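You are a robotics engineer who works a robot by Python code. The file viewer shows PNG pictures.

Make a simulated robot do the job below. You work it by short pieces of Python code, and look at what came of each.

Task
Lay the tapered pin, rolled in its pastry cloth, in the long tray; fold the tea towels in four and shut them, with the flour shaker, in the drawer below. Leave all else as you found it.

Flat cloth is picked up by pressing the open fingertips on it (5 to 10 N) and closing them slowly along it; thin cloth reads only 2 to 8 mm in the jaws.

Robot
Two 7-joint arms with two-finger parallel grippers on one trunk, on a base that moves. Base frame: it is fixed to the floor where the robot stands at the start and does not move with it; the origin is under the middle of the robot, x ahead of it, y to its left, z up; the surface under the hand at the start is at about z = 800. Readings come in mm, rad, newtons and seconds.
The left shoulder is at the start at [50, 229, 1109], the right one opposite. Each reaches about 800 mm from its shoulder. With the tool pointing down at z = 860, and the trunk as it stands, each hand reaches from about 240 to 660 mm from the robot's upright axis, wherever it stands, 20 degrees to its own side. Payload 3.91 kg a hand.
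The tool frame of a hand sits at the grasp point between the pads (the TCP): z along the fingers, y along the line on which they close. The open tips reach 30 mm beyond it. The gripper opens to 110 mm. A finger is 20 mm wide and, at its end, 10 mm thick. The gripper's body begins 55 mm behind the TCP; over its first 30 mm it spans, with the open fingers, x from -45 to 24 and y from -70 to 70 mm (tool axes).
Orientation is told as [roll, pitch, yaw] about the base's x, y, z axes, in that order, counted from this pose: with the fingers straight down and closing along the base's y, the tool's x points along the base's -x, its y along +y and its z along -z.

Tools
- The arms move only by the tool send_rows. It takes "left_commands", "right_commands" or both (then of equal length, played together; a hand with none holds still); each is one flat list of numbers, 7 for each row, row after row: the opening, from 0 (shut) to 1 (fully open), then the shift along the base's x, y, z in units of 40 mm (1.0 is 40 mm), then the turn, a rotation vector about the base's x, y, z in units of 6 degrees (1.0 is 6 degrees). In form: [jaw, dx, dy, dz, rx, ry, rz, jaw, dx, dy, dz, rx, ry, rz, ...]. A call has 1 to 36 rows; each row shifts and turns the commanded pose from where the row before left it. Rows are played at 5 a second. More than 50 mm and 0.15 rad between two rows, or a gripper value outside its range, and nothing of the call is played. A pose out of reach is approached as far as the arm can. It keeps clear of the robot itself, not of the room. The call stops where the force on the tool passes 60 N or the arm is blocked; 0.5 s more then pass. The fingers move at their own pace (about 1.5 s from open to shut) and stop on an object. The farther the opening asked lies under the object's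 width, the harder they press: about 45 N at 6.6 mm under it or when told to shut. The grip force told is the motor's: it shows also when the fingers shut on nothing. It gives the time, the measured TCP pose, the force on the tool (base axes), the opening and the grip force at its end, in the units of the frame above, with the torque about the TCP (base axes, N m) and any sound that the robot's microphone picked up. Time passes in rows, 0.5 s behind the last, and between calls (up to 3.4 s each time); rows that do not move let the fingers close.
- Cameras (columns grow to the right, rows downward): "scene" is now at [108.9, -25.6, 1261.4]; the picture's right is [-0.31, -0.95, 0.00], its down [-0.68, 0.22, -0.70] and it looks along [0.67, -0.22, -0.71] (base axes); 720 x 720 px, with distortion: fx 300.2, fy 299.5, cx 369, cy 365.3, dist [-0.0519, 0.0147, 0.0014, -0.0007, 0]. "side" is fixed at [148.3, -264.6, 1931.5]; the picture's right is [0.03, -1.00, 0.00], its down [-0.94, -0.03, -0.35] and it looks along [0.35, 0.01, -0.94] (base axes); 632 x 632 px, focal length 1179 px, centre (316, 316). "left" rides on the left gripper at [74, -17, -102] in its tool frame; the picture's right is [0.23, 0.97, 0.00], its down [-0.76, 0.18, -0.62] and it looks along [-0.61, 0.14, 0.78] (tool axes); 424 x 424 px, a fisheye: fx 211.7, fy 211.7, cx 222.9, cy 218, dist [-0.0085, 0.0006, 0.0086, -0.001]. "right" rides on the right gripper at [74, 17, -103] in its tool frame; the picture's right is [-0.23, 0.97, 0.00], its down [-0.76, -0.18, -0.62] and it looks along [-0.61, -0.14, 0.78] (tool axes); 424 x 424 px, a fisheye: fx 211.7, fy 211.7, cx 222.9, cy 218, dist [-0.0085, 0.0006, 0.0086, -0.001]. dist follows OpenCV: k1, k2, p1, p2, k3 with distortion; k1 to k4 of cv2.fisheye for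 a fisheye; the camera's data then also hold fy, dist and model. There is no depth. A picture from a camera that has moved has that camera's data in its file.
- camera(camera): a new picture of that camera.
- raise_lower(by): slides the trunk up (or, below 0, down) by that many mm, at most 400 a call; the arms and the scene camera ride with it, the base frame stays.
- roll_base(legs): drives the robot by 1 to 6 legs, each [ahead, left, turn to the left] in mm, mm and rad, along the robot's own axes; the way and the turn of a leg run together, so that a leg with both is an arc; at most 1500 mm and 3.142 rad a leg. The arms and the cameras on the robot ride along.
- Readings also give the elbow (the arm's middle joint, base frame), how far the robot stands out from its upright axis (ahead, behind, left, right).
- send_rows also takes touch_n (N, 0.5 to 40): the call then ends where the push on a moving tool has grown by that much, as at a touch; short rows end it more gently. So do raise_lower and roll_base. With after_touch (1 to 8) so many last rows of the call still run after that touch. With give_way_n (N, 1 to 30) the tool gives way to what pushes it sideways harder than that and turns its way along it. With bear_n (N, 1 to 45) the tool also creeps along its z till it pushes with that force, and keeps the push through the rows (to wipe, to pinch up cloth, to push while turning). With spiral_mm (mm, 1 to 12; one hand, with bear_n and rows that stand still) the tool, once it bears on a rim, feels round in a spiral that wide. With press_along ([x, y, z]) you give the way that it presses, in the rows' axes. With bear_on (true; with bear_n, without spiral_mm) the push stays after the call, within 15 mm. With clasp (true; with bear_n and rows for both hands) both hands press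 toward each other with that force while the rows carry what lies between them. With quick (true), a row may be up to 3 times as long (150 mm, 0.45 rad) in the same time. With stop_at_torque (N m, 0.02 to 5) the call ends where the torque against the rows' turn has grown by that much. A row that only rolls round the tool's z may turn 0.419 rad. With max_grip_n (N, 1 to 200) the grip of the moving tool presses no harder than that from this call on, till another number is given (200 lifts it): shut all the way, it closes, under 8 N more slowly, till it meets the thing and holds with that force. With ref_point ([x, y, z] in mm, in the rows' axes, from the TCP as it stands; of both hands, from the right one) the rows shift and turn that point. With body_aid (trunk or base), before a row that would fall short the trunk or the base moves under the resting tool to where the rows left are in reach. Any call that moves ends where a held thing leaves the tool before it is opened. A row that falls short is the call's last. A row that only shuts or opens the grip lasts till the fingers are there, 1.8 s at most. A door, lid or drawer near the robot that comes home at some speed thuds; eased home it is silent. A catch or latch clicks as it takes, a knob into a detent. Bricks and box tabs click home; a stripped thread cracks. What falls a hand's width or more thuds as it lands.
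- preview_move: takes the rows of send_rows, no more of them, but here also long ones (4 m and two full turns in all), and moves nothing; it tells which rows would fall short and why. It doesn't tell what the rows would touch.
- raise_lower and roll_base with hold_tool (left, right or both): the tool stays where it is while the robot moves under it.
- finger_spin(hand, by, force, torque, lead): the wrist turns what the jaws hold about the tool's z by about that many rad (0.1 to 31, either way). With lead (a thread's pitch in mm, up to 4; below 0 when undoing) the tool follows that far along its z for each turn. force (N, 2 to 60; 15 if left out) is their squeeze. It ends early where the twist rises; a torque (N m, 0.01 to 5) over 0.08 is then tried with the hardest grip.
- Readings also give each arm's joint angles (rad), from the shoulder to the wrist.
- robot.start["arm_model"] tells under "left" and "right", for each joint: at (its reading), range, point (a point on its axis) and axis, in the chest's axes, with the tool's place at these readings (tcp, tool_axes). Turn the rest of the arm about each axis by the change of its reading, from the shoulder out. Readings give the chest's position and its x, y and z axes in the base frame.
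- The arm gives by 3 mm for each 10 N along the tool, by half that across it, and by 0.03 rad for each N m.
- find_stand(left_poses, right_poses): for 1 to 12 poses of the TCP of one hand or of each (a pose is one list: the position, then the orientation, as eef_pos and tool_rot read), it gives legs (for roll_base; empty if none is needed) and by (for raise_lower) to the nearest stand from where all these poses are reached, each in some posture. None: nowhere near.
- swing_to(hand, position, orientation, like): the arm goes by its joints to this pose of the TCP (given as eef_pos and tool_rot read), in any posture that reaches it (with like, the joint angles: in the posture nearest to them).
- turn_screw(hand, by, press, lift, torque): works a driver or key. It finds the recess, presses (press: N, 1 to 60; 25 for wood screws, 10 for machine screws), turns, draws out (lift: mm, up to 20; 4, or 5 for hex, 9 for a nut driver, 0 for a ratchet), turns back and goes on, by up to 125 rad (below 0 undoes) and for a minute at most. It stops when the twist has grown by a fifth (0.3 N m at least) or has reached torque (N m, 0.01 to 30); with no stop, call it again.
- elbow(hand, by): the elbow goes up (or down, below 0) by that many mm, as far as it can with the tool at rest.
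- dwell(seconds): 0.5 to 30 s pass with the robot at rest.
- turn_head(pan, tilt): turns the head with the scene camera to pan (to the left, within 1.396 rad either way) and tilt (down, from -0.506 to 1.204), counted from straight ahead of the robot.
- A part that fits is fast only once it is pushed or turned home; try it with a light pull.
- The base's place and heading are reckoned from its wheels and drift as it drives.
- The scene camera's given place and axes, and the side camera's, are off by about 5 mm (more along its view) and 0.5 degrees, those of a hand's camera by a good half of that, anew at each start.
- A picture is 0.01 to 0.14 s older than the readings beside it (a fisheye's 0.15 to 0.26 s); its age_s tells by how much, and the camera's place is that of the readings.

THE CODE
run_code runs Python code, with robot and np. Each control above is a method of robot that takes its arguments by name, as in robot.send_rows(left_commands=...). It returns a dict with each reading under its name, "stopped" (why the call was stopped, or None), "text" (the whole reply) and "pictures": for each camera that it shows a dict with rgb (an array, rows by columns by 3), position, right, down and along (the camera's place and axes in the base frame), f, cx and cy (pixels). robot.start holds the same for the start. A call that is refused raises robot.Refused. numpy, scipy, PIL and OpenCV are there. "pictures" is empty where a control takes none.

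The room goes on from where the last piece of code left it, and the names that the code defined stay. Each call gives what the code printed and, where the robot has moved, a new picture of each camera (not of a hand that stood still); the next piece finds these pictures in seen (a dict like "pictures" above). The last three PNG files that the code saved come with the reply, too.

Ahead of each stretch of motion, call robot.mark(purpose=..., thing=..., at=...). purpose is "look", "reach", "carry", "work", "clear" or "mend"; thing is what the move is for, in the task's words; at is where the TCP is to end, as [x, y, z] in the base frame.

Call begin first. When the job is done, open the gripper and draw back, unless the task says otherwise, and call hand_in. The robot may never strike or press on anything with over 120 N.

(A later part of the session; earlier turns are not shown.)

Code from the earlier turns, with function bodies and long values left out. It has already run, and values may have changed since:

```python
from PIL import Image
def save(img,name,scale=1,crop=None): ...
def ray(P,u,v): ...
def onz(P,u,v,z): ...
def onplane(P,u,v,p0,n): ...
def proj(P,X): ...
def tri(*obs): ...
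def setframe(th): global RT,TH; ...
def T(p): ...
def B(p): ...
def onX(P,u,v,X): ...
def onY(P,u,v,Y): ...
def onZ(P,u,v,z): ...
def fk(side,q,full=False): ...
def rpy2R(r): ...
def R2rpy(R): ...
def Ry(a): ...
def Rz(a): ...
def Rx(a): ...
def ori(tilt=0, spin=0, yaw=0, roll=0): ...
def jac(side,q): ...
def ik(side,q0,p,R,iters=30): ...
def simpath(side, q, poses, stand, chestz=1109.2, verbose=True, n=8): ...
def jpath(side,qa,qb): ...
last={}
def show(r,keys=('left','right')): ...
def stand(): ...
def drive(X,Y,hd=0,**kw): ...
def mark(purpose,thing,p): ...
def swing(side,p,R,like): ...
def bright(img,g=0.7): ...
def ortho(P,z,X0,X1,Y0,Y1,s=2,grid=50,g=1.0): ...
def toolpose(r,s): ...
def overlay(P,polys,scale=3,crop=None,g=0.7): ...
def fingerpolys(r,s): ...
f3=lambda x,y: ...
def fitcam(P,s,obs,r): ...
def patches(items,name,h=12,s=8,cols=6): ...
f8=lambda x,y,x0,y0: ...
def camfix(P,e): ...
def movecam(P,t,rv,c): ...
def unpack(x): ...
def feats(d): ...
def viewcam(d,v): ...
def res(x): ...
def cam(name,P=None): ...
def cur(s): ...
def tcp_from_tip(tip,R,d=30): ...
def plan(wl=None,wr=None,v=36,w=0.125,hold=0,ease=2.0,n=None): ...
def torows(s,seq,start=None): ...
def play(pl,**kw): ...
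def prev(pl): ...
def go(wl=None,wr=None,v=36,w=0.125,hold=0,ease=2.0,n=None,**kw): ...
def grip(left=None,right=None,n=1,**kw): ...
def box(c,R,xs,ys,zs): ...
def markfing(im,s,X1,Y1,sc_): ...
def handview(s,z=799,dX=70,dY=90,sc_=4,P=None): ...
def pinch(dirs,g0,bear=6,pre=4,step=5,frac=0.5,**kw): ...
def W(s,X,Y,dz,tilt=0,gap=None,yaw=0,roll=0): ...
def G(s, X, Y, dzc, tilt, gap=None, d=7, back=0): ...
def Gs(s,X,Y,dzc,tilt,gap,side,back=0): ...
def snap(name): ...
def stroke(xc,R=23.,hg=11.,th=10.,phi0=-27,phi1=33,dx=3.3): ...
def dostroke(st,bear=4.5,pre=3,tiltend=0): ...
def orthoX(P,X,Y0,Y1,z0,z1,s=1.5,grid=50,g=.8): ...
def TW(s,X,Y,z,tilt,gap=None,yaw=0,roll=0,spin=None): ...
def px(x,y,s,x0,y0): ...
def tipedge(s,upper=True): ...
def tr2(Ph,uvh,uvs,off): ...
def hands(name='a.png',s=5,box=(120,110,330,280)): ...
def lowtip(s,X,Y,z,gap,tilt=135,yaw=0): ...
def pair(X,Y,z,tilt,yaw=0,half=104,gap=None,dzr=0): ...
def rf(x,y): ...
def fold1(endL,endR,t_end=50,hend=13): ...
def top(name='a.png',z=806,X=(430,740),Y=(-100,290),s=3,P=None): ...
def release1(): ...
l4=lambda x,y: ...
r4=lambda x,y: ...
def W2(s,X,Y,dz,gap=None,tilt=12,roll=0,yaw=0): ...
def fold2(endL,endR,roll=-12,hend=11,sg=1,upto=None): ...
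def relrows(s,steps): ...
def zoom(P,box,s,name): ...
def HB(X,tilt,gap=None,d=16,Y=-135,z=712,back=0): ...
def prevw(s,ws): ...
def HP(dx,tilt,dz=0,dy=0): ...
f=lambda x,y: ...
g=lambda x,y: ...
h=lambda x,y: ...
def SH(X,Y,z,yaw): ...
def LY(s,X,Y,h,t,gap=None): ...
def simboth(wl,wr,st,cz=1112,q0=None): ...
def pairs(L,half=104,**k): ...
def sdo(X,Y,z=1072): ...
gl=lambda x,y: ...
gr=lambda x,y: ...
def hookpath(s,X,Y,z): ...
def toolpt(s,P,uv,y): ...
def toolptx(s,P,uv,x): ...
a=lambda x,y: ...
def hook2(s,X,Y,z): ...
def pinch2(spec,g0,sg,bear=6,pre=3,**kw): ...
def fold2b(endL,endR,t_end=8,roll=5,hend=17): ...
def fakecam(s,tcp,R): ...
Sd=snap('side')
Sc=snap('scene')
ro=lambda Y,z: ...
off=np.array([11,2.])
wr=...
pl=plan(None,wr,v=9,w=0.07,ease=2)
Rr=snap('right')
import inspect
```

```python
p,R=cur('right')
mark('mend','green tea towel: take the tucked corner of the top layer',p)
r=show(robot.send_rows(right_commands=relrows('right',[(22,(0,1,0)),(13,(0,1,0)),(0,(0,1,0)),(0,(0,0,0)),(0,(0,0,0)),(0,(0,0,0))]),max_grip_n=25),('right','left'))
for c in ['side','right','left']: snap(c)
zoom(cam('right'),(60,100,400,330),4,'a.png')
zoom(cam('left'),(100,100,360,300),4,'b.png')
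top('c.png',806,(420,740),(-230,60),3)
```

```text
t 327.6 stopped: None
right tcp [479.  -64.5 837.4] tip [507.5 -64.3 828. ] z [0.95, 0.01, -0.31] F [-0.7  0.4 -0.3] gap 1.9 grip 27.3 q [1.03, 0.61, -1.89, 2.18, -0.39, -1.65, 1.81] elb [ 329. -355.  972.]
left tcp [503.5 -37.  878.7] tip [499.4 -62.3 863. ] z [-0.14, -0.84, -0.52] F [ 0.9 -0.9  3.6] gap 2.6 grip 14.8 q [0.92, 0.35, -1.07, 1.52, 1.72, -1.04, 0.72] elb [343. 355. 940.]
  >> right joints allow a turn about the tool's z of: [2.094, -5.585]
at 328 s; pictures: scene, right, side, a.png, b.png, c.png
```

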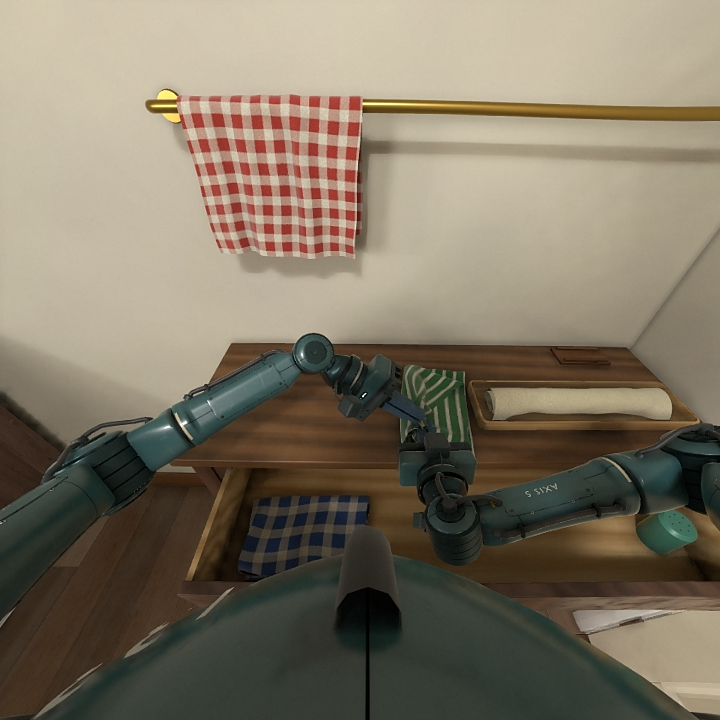

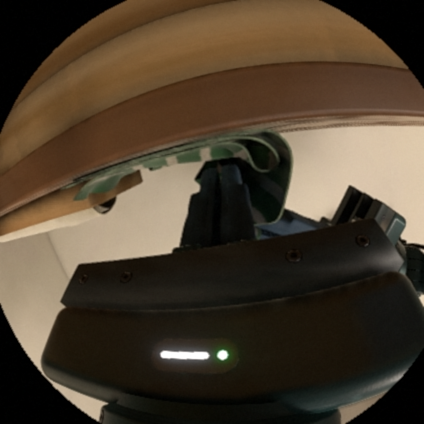

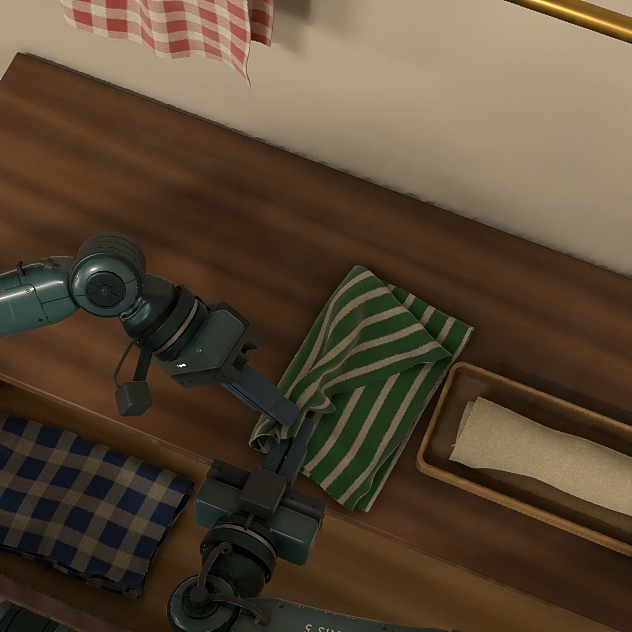

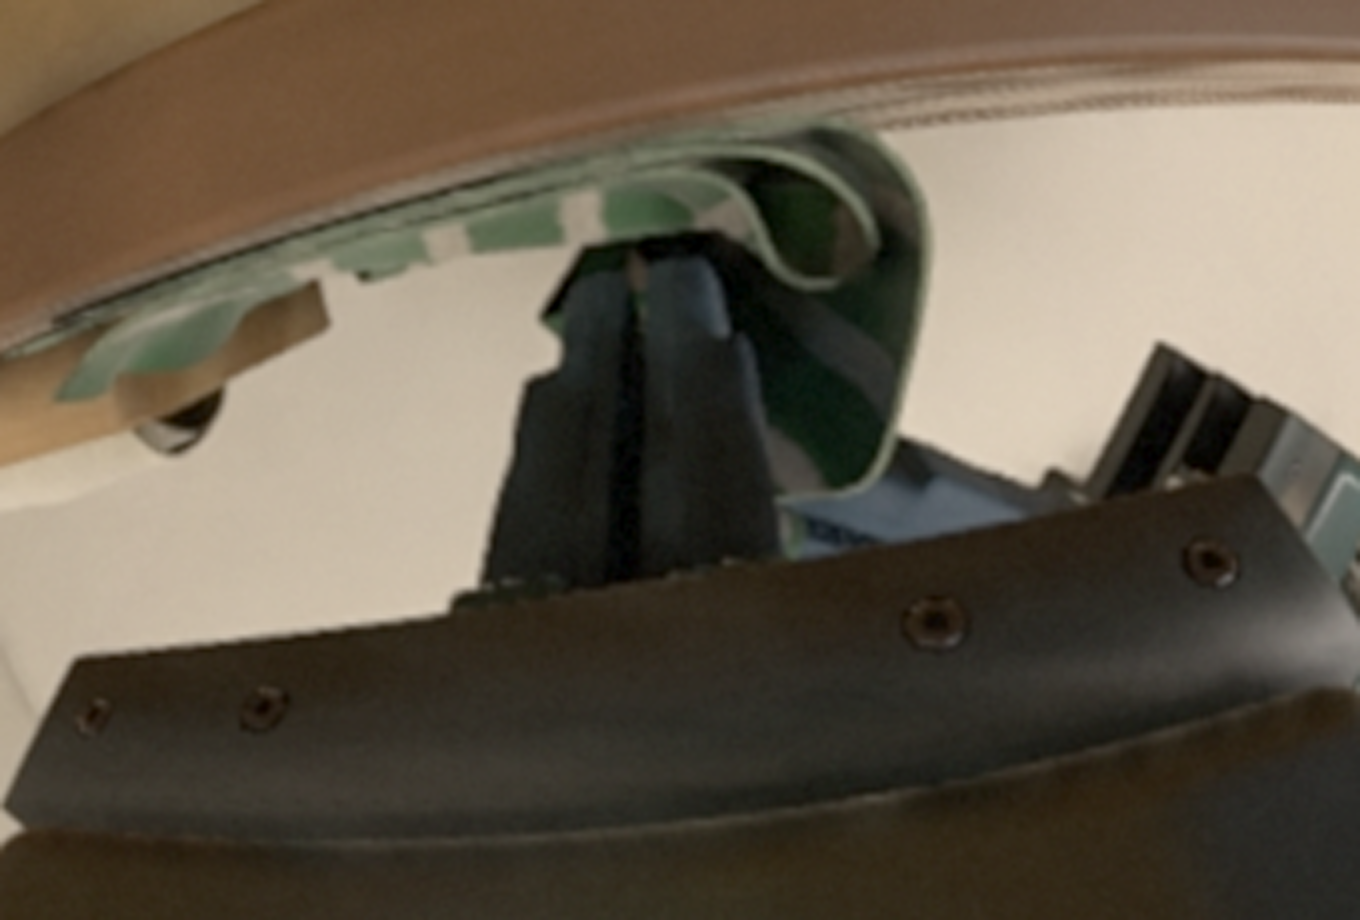

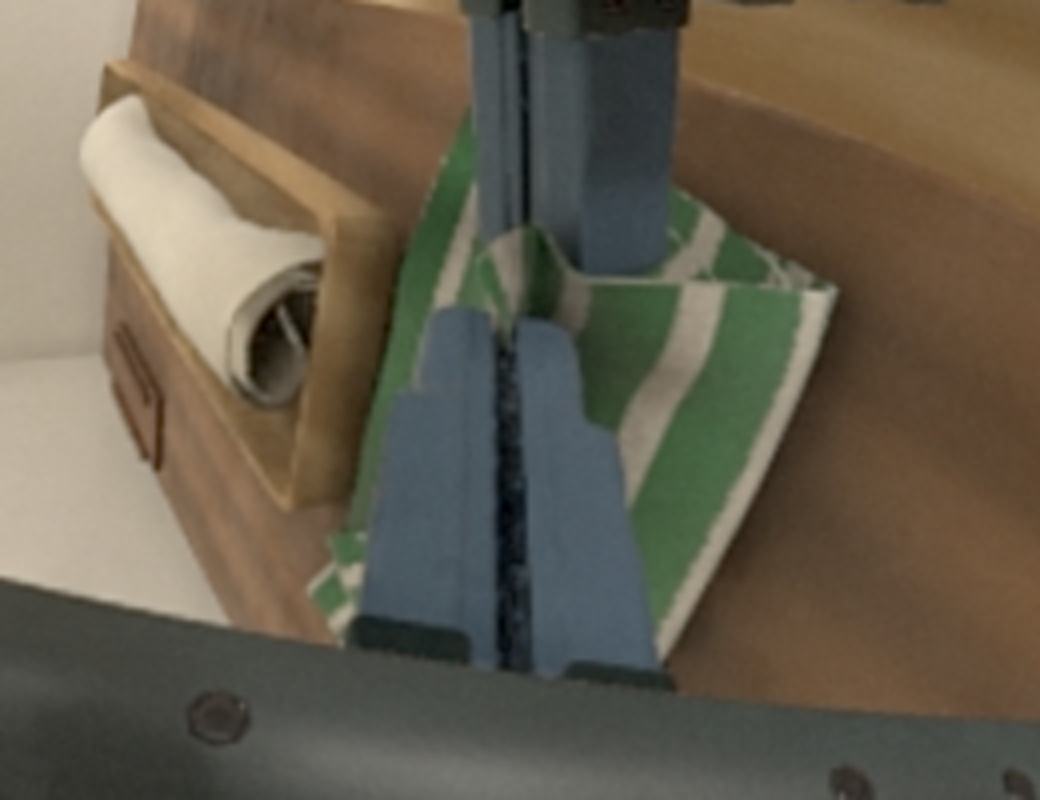

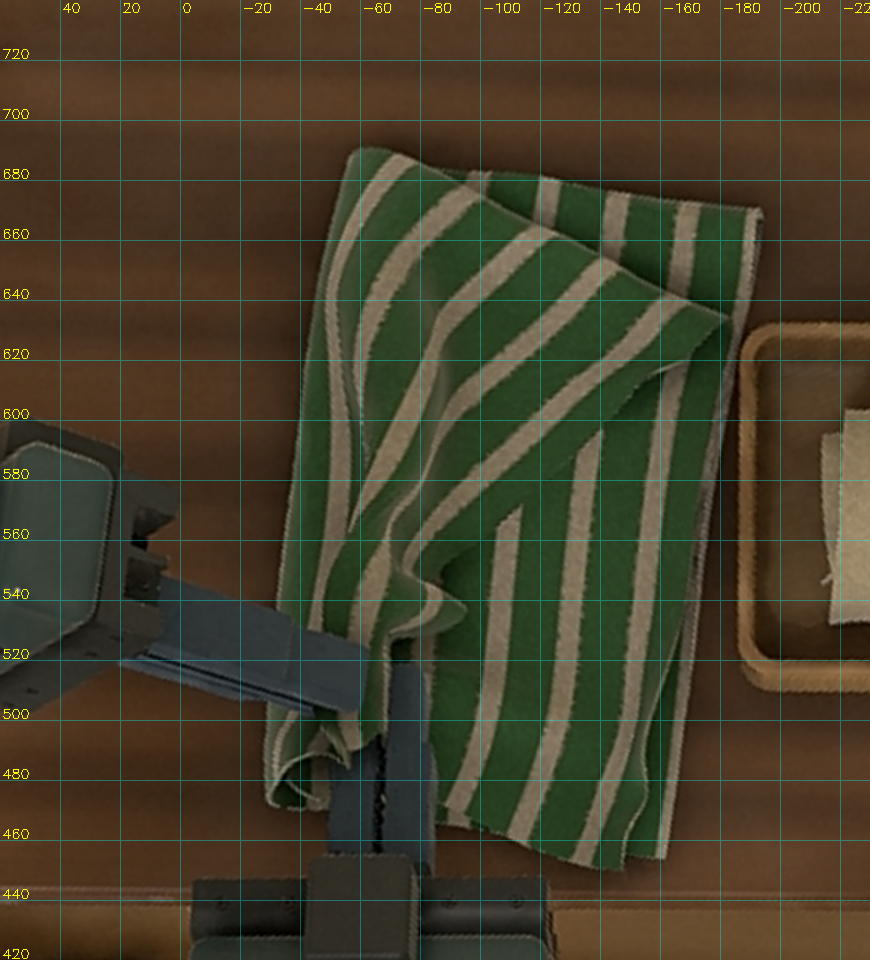

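```python
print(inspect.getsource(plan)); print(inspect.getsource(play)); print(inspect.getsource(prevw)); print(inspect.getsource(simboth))
pl,Rl=cur('left'); pr,Rr=cur('right')
wl=[(pl-22*Rl[:,2]+[0,0,4],Rl,14),W2('left',510,-10,88,20,5,-48),W2('left',530,10,100,26,15,-40),W2('left',535,12,102,26,18,-38)]
wr=[(pr,Rr,None),TW('right',500,-88,832,70,None,1,-20,0),TW('right',485,-122,826,66,None,4,-44,0),TW('right',476,-139,816,64,None,6,-55,0)]
print(prevw(wl,wr) if True else '')
for w in wr:
    p,R,_=w
    # corners of body and camera
    pts=[p+R@np.array([x,y,z]) for x in(-45,24) for y in(-70,70) for z in(-55,-85)]+[p+R@np.array([x,y,z]) for x in(55,95) for y in(-5,40) for z in(-85,-125)]
    pts=np.array(pts); low=pts[pts[:,2]<812]
    print(p.round(), 'low pts maxX',low[:,0].max().round() if len(low) else None,'minz',pts[:,2].min().round(),'minX',pts[:,0].min().round())
```

```text
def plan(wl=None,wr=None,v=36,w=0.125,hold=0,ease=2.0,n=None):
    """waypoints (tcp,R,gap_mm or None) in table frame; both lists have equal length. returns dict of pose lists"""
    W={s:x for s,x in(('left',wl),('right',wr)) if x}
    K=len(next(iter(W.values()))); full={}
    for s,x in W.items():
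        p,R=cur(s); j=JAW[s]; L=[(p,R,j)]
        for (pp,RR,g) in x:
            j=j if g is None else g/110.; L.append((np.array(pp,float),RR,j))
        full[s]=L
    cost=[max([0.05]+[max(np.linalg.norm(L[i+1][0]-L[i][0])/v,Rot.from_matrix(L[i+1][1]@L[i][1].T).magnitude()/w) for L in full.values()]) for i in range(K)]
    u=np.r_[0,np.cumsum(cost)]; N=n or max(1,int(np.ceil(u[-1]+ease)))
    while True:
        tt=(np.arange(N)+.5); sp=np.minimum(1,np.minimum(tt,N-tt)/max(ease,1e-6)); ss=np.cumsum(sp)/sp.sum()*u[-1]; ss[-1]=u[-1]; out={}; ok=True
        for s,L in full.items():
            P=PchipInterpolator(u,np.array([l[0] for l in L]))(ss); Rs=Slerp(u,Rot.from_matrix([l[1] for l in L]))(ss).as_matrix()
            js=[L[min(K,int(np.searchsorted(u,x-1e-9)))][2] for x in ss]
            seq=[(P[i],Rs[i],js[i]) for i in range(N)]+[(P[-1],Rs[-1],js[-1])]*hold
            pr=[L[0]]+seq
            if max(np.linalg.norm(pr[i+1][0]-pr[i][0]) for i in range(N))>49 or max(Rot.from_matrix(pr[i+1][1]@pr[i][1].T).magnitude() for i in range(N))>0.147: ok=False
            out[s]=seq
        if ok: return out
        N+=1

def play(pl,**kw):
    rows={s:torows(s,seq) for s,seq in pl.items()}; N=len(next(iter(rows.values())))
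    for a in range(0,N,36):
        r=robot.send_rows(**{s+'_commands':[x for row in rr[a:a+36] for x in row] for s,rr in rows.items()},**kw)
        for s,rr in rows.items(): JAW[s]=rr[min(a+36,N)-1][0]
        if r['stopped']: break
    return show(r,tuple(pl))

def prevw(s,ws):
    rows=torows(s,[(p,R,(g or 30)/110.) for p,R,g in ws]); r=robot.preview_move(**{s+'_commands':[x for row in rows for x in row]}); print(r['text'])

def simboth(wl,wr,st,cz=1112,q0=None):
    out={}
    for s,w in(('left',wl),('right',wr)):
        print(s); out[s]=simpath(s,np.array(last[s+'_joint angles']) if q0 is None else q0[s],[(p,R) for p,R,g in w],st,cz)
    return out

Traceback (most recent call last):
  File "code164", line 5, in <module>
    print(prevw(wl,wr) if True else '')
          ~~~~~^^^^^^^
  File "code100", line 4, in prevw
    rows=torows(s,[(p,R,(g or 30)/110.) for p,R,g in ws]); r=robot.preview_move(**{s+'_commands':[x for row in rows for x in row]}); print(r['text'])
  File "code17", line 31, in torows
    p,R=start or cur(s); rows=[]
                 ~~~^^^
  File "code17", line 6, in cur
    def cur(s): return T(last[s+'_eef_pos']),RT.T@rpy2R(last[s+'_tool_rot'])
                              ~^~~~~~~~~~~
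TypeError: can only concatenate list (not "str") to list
at 328 s; pictures: none, as the robot has not moved
```

```python
prevw('left',wl); prevw('right',wr)
for w in wr:
    p,R,_=w
    pts=[p+R@np.array([x,y,z]) for x in(-45,24) for y in(-70,70) for z in(-55,-85)]+[p+R@np.array([x,y,z]) for x in(55,95) for y in(-5,40) for z in(-85,-125)]
    pts=np.array(pts); low=pts[pts[:,2]<812]
    print(p.round(), 'low pts maxX',low[:,0].max().round() if len(low) else None,'minz',pts[:,2].min().round(),'minX',pts[:,0].min().round())
print(stand())
o=simboth(wl,wr,stand())
```

```text
every row is in reach
every row is in reach
[479. -65. 837.] low pts maxX 381.0 minz 773.0 minX 330.0
[472. -85. 842.] low pts maxX 373.0 minz 771.0 minX 321.0
[ 457. -115.  835.] low pts maxX 394.0 minz 769.0 minX 304.0
[ 448. -131.  824.] low pts maxX 409.0 minz 763.0 minX 295.0
(np.float64(55.57764183213796), np.float64(35.379312152423054), np.float64(0.017294052368858757))
left
[507. -19. 894.] q [0.93, 0.41, -1.04, 1.57, 1.74, -1.07, 0.74] err 0.0 jump 0.01 elbow [345. 371. 945.] wrist [533. 141. 993.]
[507.  12. 912.] q [1.01, 0.53, -1.1, 1.81, 1.43, -1.03, 1.1] err 0.0 jump 0.05 elbow [344. 407. 973.] wrist [ 491.  153. 1039.]
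[522.  29. 926.] q [1.09, 0.55, -1.14, 1.9, 1.2, -1.1, 1.3] err 0.0 jump 0.03 elbow [352. 412. 993.] wrist [ 473.  147. 1067.]
[526.  30. 928.] q [1.11, 0.55, -1.16, 1.91, 1.13, -1.12, 1.36] err 0.0 jump 0.01 elbow [355. 410. 997.] wrist [ 467.  141. 1071.]
right
[479. -65. 837.] q [0.98, 0.62, -1.83, 2.19, -0.42, -1.63, 1.76] err 0.0 jump 0.01 elbow [ 321. -359.  961.] wrist [299. -66. 897.]
[472. -85. 842.] q [0.99, 0.62, -1.84, 2.22, -0.38, -1.76, 1.43] err 0.0 jump 0.04 elbow [ 322. -359.  963.] wrist [293. -66. 903.]
[ 457. -115.  835.] q [0.96, 0.64, -1.88, 2.22, -0.43, -1.89, 1.06] err 0.0 jump 0.05 elbow [ 315. -365.  959.] wrist [280. -74. 890.]
[ 448. -131.  824.] q [0.87, 0.67, -1.85, 2.2, -0.54, -1.9, 0.86] err 0.0 jump 0.03 elbow [ 296. -372.  943.] wrist [271. -81. 871.]
at 328 s; pictures: scene, side
```

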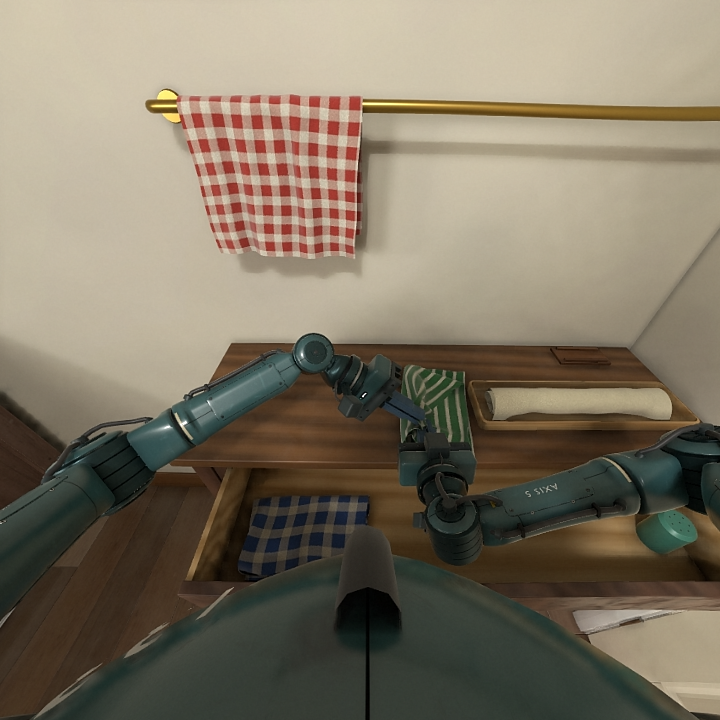

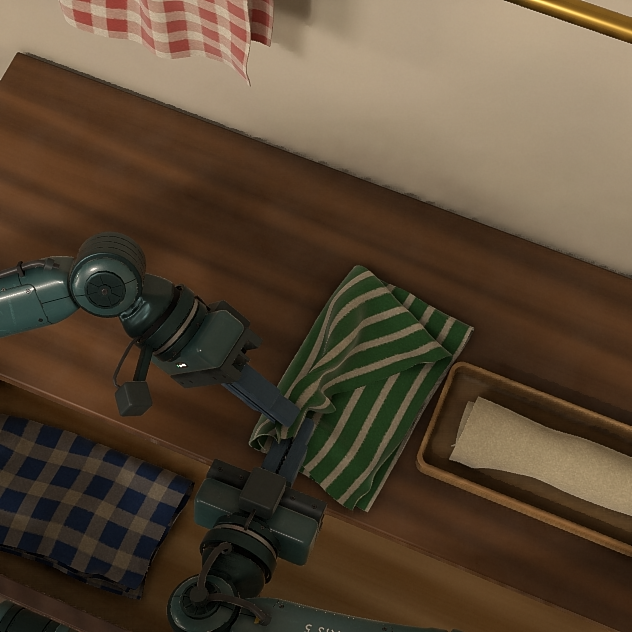

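```python
mark('mend','green tea towel: lay the top layer\'s corner flat on the stack',wr[-1][0])
grip(left=14,n=2)
r=go(wl,wr,v=16,w=0.09,ease=2)
for c in ['side','right','left']: snap(c)
zoom(cam('right'),(60,60,400,330),4,'a.png')
zoom(cam('left'),(60,40,400,330),3,'b.png')
top('c.png',806,(420,740),(-230,60),3)
```

```text
t 328.4 stopped: None
left tcp [503.9 -36.4 878.4] tip [499.8 -61.7 862.7] z [-0.14, -0.84, -0.52] F [1.4 0.9 2.9] gap 13.3 grip 0.0 q [0.92, 0.35, -1.07, 1.51, 1.72, -1.04, 0.71] elb [342. 355. 940.]
  >> left joints allow a turn about the tool's z of: [3.665, -2.269]
t 331.8 stopped: None
left tcp [525.5  28.9 927.8] tip [534.8  11.4 905.3] z [0.31, -0.58, -0.75] F [0.8 0.3 0. ] gap 25.5 grip 0.1 q [1.12, 0.55, -1.18, 1.9, 1.14, -1.1, 1.36] elb [ 352.  410. 1003.]
right tcp [ 448.5 -130.2  824.3] tip [ 476.5 -138.1  816.9] z [0.93, -0.26, -0.25] F [0.2 0.7 0.8] gap 1.9 grip 26.8 q [1.0, 0.63, -2.0, 2.19, -0.44, -1.96, 0.98] elb [ 321. -361.  967.]
  >> left joints allow a turn about the tool's z of: [4.538, -2.269]
  >> right joints allow a turn about the tool's z of: [2.793, -4.014]
at 332 s; pictures: scene, right, left, side, a.png, b.png, c.png
```

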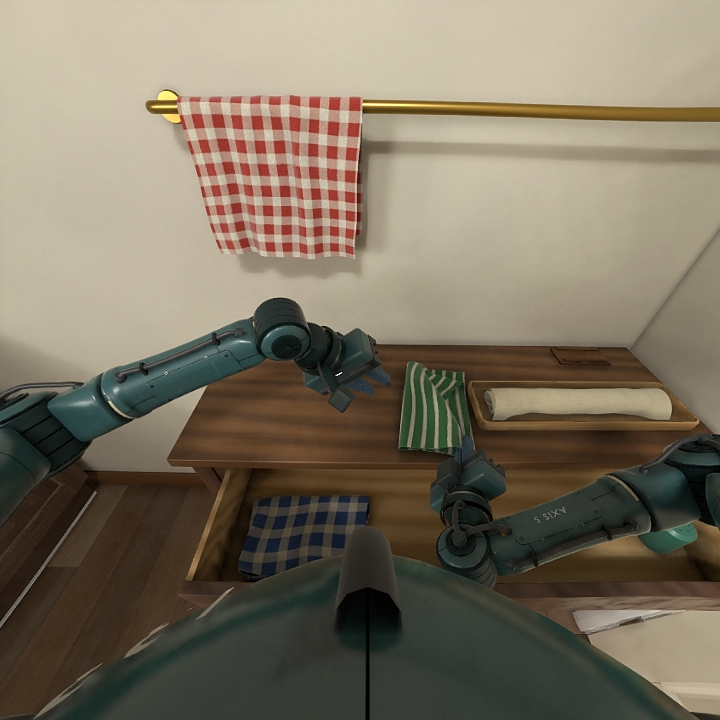

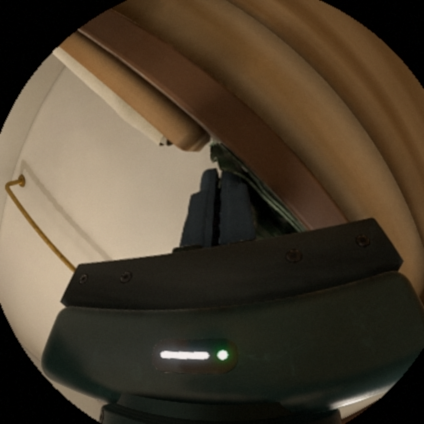

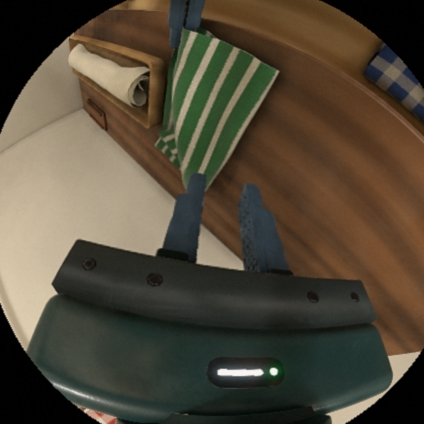

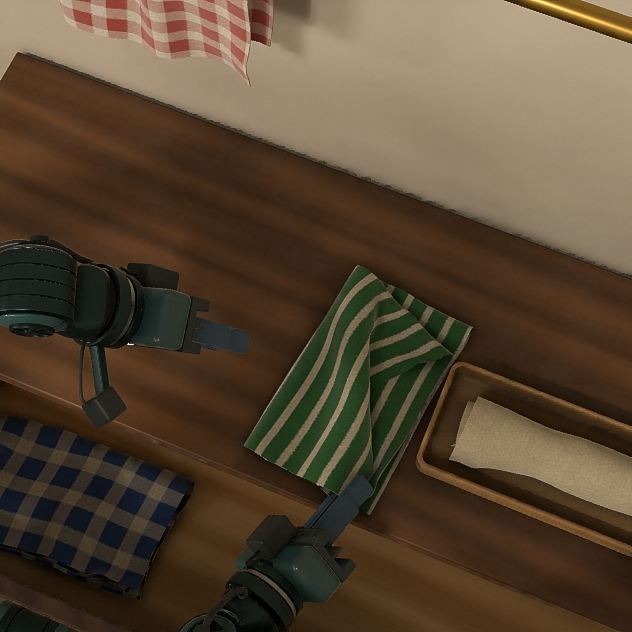

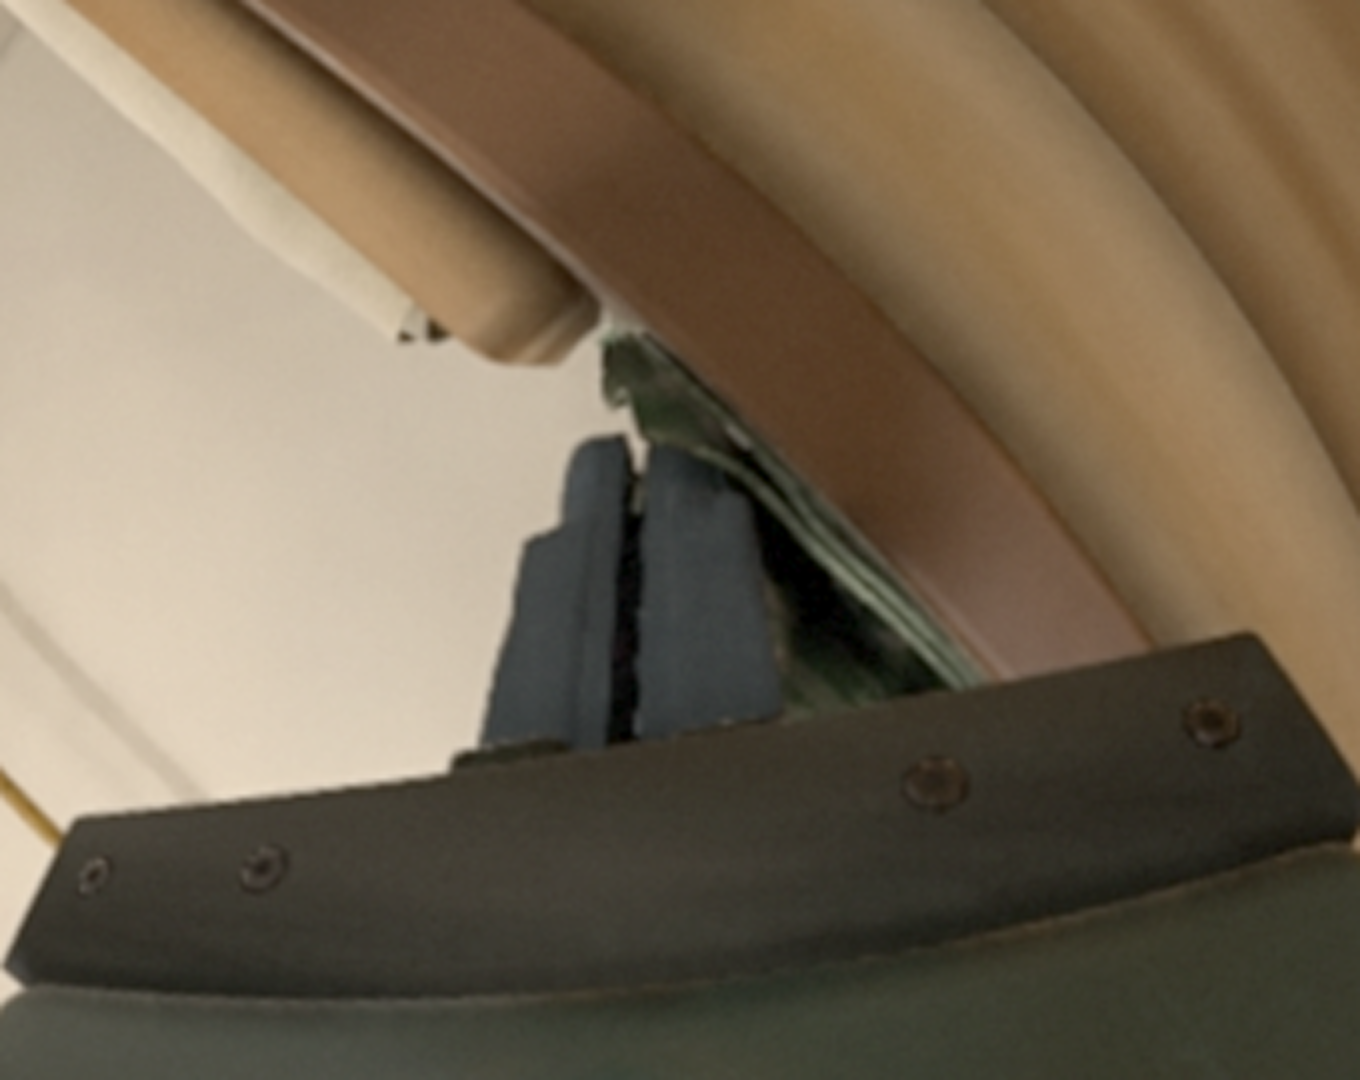

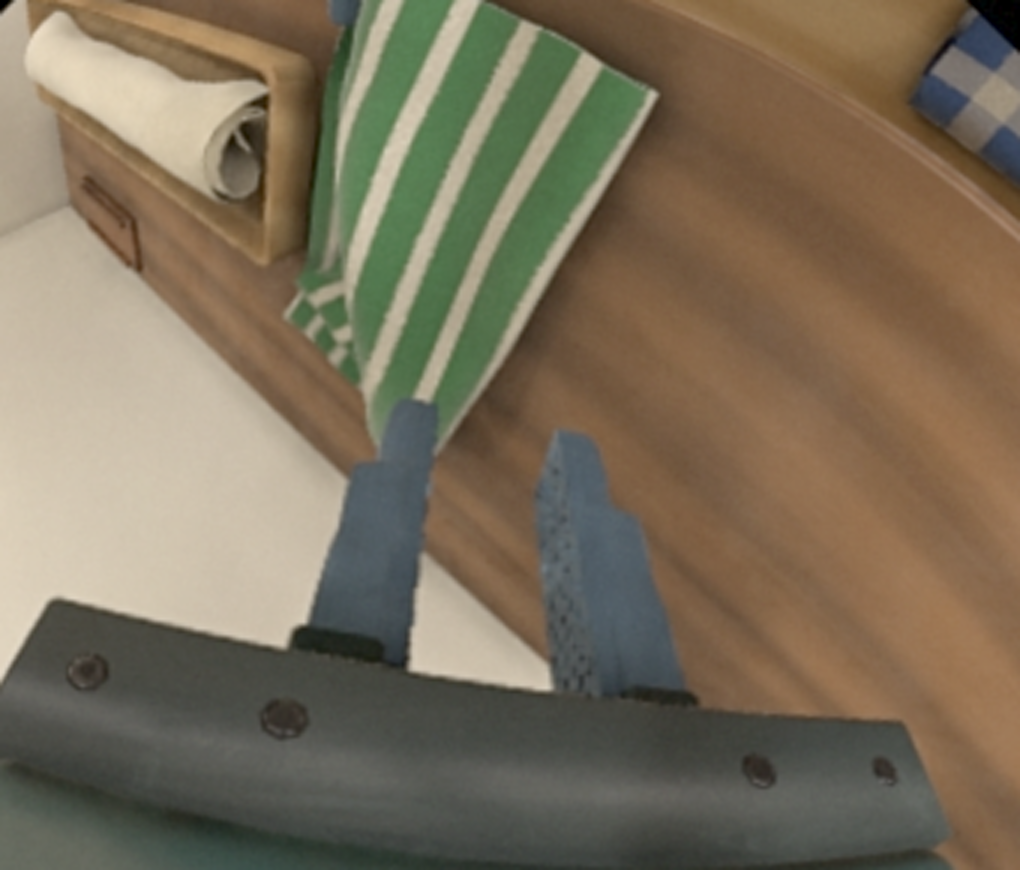

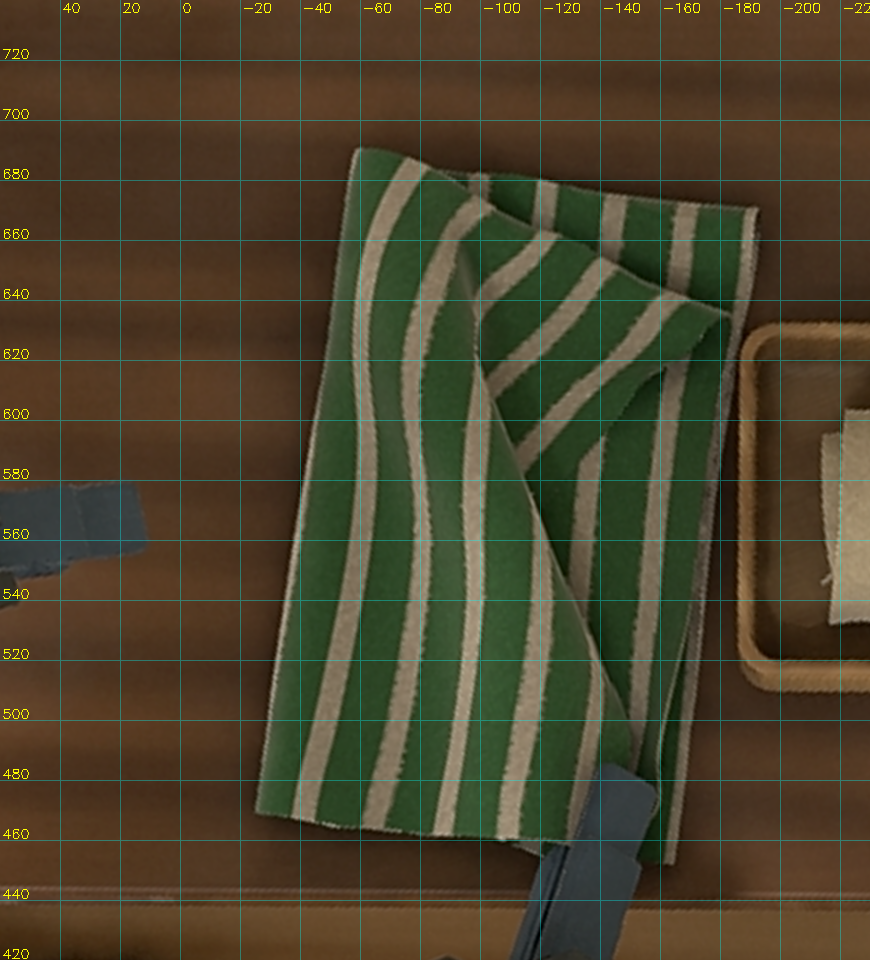

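```python
pr,Rr=cur('right')
up=-Rr[:,1]; print(up)
w0=[(pr+6*up+[0,0,-1],Rr,14)]
wr=[(pr+6*up-24*Rr[:,2]+[0,-4,-1],Rr,16),
    TW('right',440,-136,850,56,22,10,-45,0),
    TW('right',480,-136,885,36,30,22,-26,0),
    TW('right',560,-135,880,14,30,36,-9,0),
    W2('right',617,-133,42,30,0,0,43)]
prevw('right',w0+wr)
o=simpath('right',np.array(last['right_joint angles']),[(p,R) for p,R,g in w0+wr+[W2('right',617,-133,5,30,0,0,43),W2('right',656,-161,9,30,0,0,82),W2('right',690,-165,9,30,0,0,82)]],stand(),1112)
for w in wr:
    p,R,_=w
    pts=[p+R@np.array([x,y,z]) for x in(-45,24) for y in(-70,70) for z in(-55,-85)]+[p+R@np.array([x,y,z]) for x in(55,95) for y in(-5,40) for z in(-85,-125)]
    pts=np.array(pts); low=pts[pts[:,2]<835]
    print(p.round(), 'low pts maxX',low[:,0].max().round() if len(low) else None,'minz',pts[:,2].min().round(),'minX',pts[:,0].min().round())
```

```text
[ 0.1 -0.6  0.8]
every row is in reach
[ 449. -134.  828.] q [0.89, 0.68, -1.87, 2.21, -0.53, -1.91, 0.87] err 0.0 jump 0.02 elbow [ 299. -373.  949.] wrist [272. -83. 875.]
[ 426. -131.  834.] q [0.75, 0.7, -1.77, 2.27, -0.65, -1.93, 0.76] err 0.0 jump 0.02 elbow [ 273. -377.  925.] wrist [249. -81. 881.]
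[ 413. -129.  862.] q [0.62, 0.71, -1.52, 2.43, -0.53, -1.93, 0.69] err 0.0 jump 0.03 elbow [ 251. -382.  912.] wrist [245. -82. 937.]
[ 460. -133.  907.] q [0.73, 0.73, -1.0, 2.44, 0.31, -1.87, 0.62] err 0.0 jump 0.11 elbow [ 275. -388.  938.] wrist [ 331. -112. 1045.]
[ 551. -136.  909.] q [0.99, 0.63, -0.89, 1.86, 0.95, -1.79, 0.28] err 0.0 jump 0.10 elbow [ 330. -364.  981.] wrist [ 497. -139. 1091.]
[ 617. -133.  872.] q [1.18, 0.43, -1.06, 1.25, 1.12, -1.77, -0.06] err 0.0 jump 0.09 elbow [ 377. -307. 1012.] wrist [ 617. -133. 1062.]
[ 617. -133.  834.] q [1.17, 0.44, -1.15, 1.22, 1.15, -1.66, -0.06] err 0.0 jump 0.01 elbow [ 374. -309. 1006.] wrist [ 617. -133. 1025.]
[ 656. -161.  838.] q [1.27, 0.4, -1.25, 0.98, 1.23, -1.58, -0.9] err 0.0 jump 0.11 elbow [ 388. -297. 1032.] wrist [ 656. -161. 1029.]
[ 690. -165.  838.] q [1.34, 0.26, -1.28, 0.65, 1.25, -1.53, -1.07] err 0.0 jump 0.05 elbow [ 403. -254. 1047.] wrist [ 690. -165. 1029.]
[ 426. -131.  834.] low pts maxX 387.0 minz 773.0 minX 274.0
[ 413. -129.  862.] low pts maxX 345.0 minz 811.0 minX 255.0
[ 460. -133.  907.] low pts maxX None minz 901.0 minX 299.0
[ 551. -136.  909.] low pts maxX None minz 945.0 minX 420.0
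[ 617. -133.  872.] low pts maxX None minz 926.0 minX 520.0
at 332 s; pictures: scene, side
```

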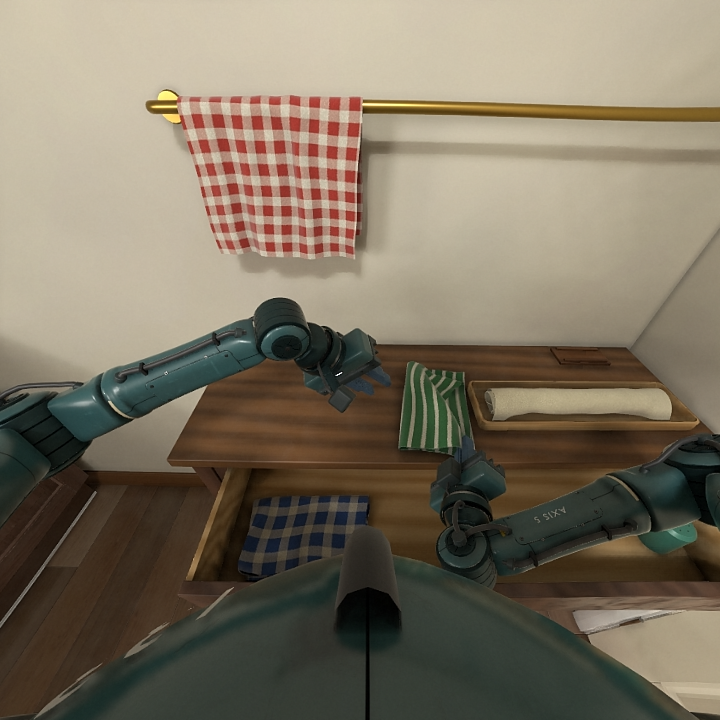

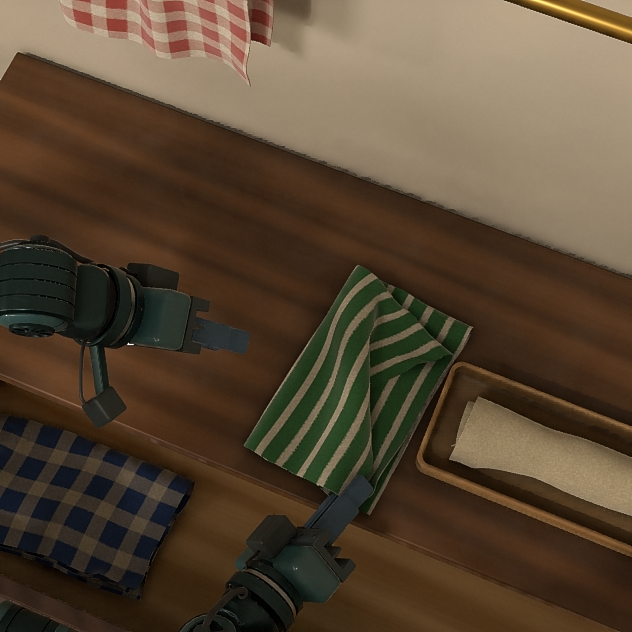

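```python
wr=[(pr+6*up-17*Rr[:,2]+[0,-15,2],Rr,16),
    TW('right',456,-156,850,56,22,10,-45,0),
    TW('right',500,-148,884,36,30,22,-26,0),
    TW('right',565,-138,880,14,30,36,-9,0),
    W2('right',617,-133,45,30,0,0,43)]
mark('clear','green tea towel: let go of the near corner',wr[1][0])
go(None,w0,n=2,ease=.1,hold=1)
go(None,wr[:2],v=12,w=0.07,ease=1.5)
mark('mend','green tea towel: rolled-back far corner',wr[-1][0])
go(None,wr[2:],v=24,w=0.1,ease=2.5)
for c in ['side','right','left']: snap(c)
Image.fromarray(handview('right',809,80,90,5)).save('a.png')
zoom(cam('left'),(100,0,330,230),4,'b.png')
top('c.png',806,(420,740),(-230,60),3)
```

```text
t 332.6 stopped: None
right tcp [ 449.4 -133.3  828.8] tip [ 477.3 -141.2  821.5] z [0.93, -0.26, -0.24] F [-0.1  0.7  2.2] gap 13.7 grip 0.1 q [0.96, 0.66, -1.94, 2.2, -0.48, -1.94, 0.93] elb [ 311. -369.  962.]
  >> right joints allow a turn about the tool's z of: [2.793, -4.014]
t 334.4 stopped: None
right tcp [ 428.8 -149.1  861. ] tip [ 455.3 -156.5  849.1] z [0.88, -0.24, -0.4] F [-0.2  0.2  0.5] gap 22.6 grip 0.0 q [0.87, 0.8, -1.72, 2.42, -0.36, -1.9, 0.89] elb [ 279. -402.  963.]
  >> right joints allow a turn about the tool's z of: [2.967, -4.712]
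t 337.9 stopped: None
right tcp [ 617.1 -133.1  874.4] tip [ 617.  -133.   844.4] z [-0.0, 0.0, -1.0] F [0.1 0.1 0.2] gap 30.3 grip 0.0 q [1.26, 0.46, -1.19, 1.24, 1.23, -1.7, -0.04] elb [ 380. -314. 1033.]
  >> right joints allow a turn about the tool's z of: [3.142, -2.967]
at 338 s; pictures: scene, right, side, a.png, b.png, c.png
```

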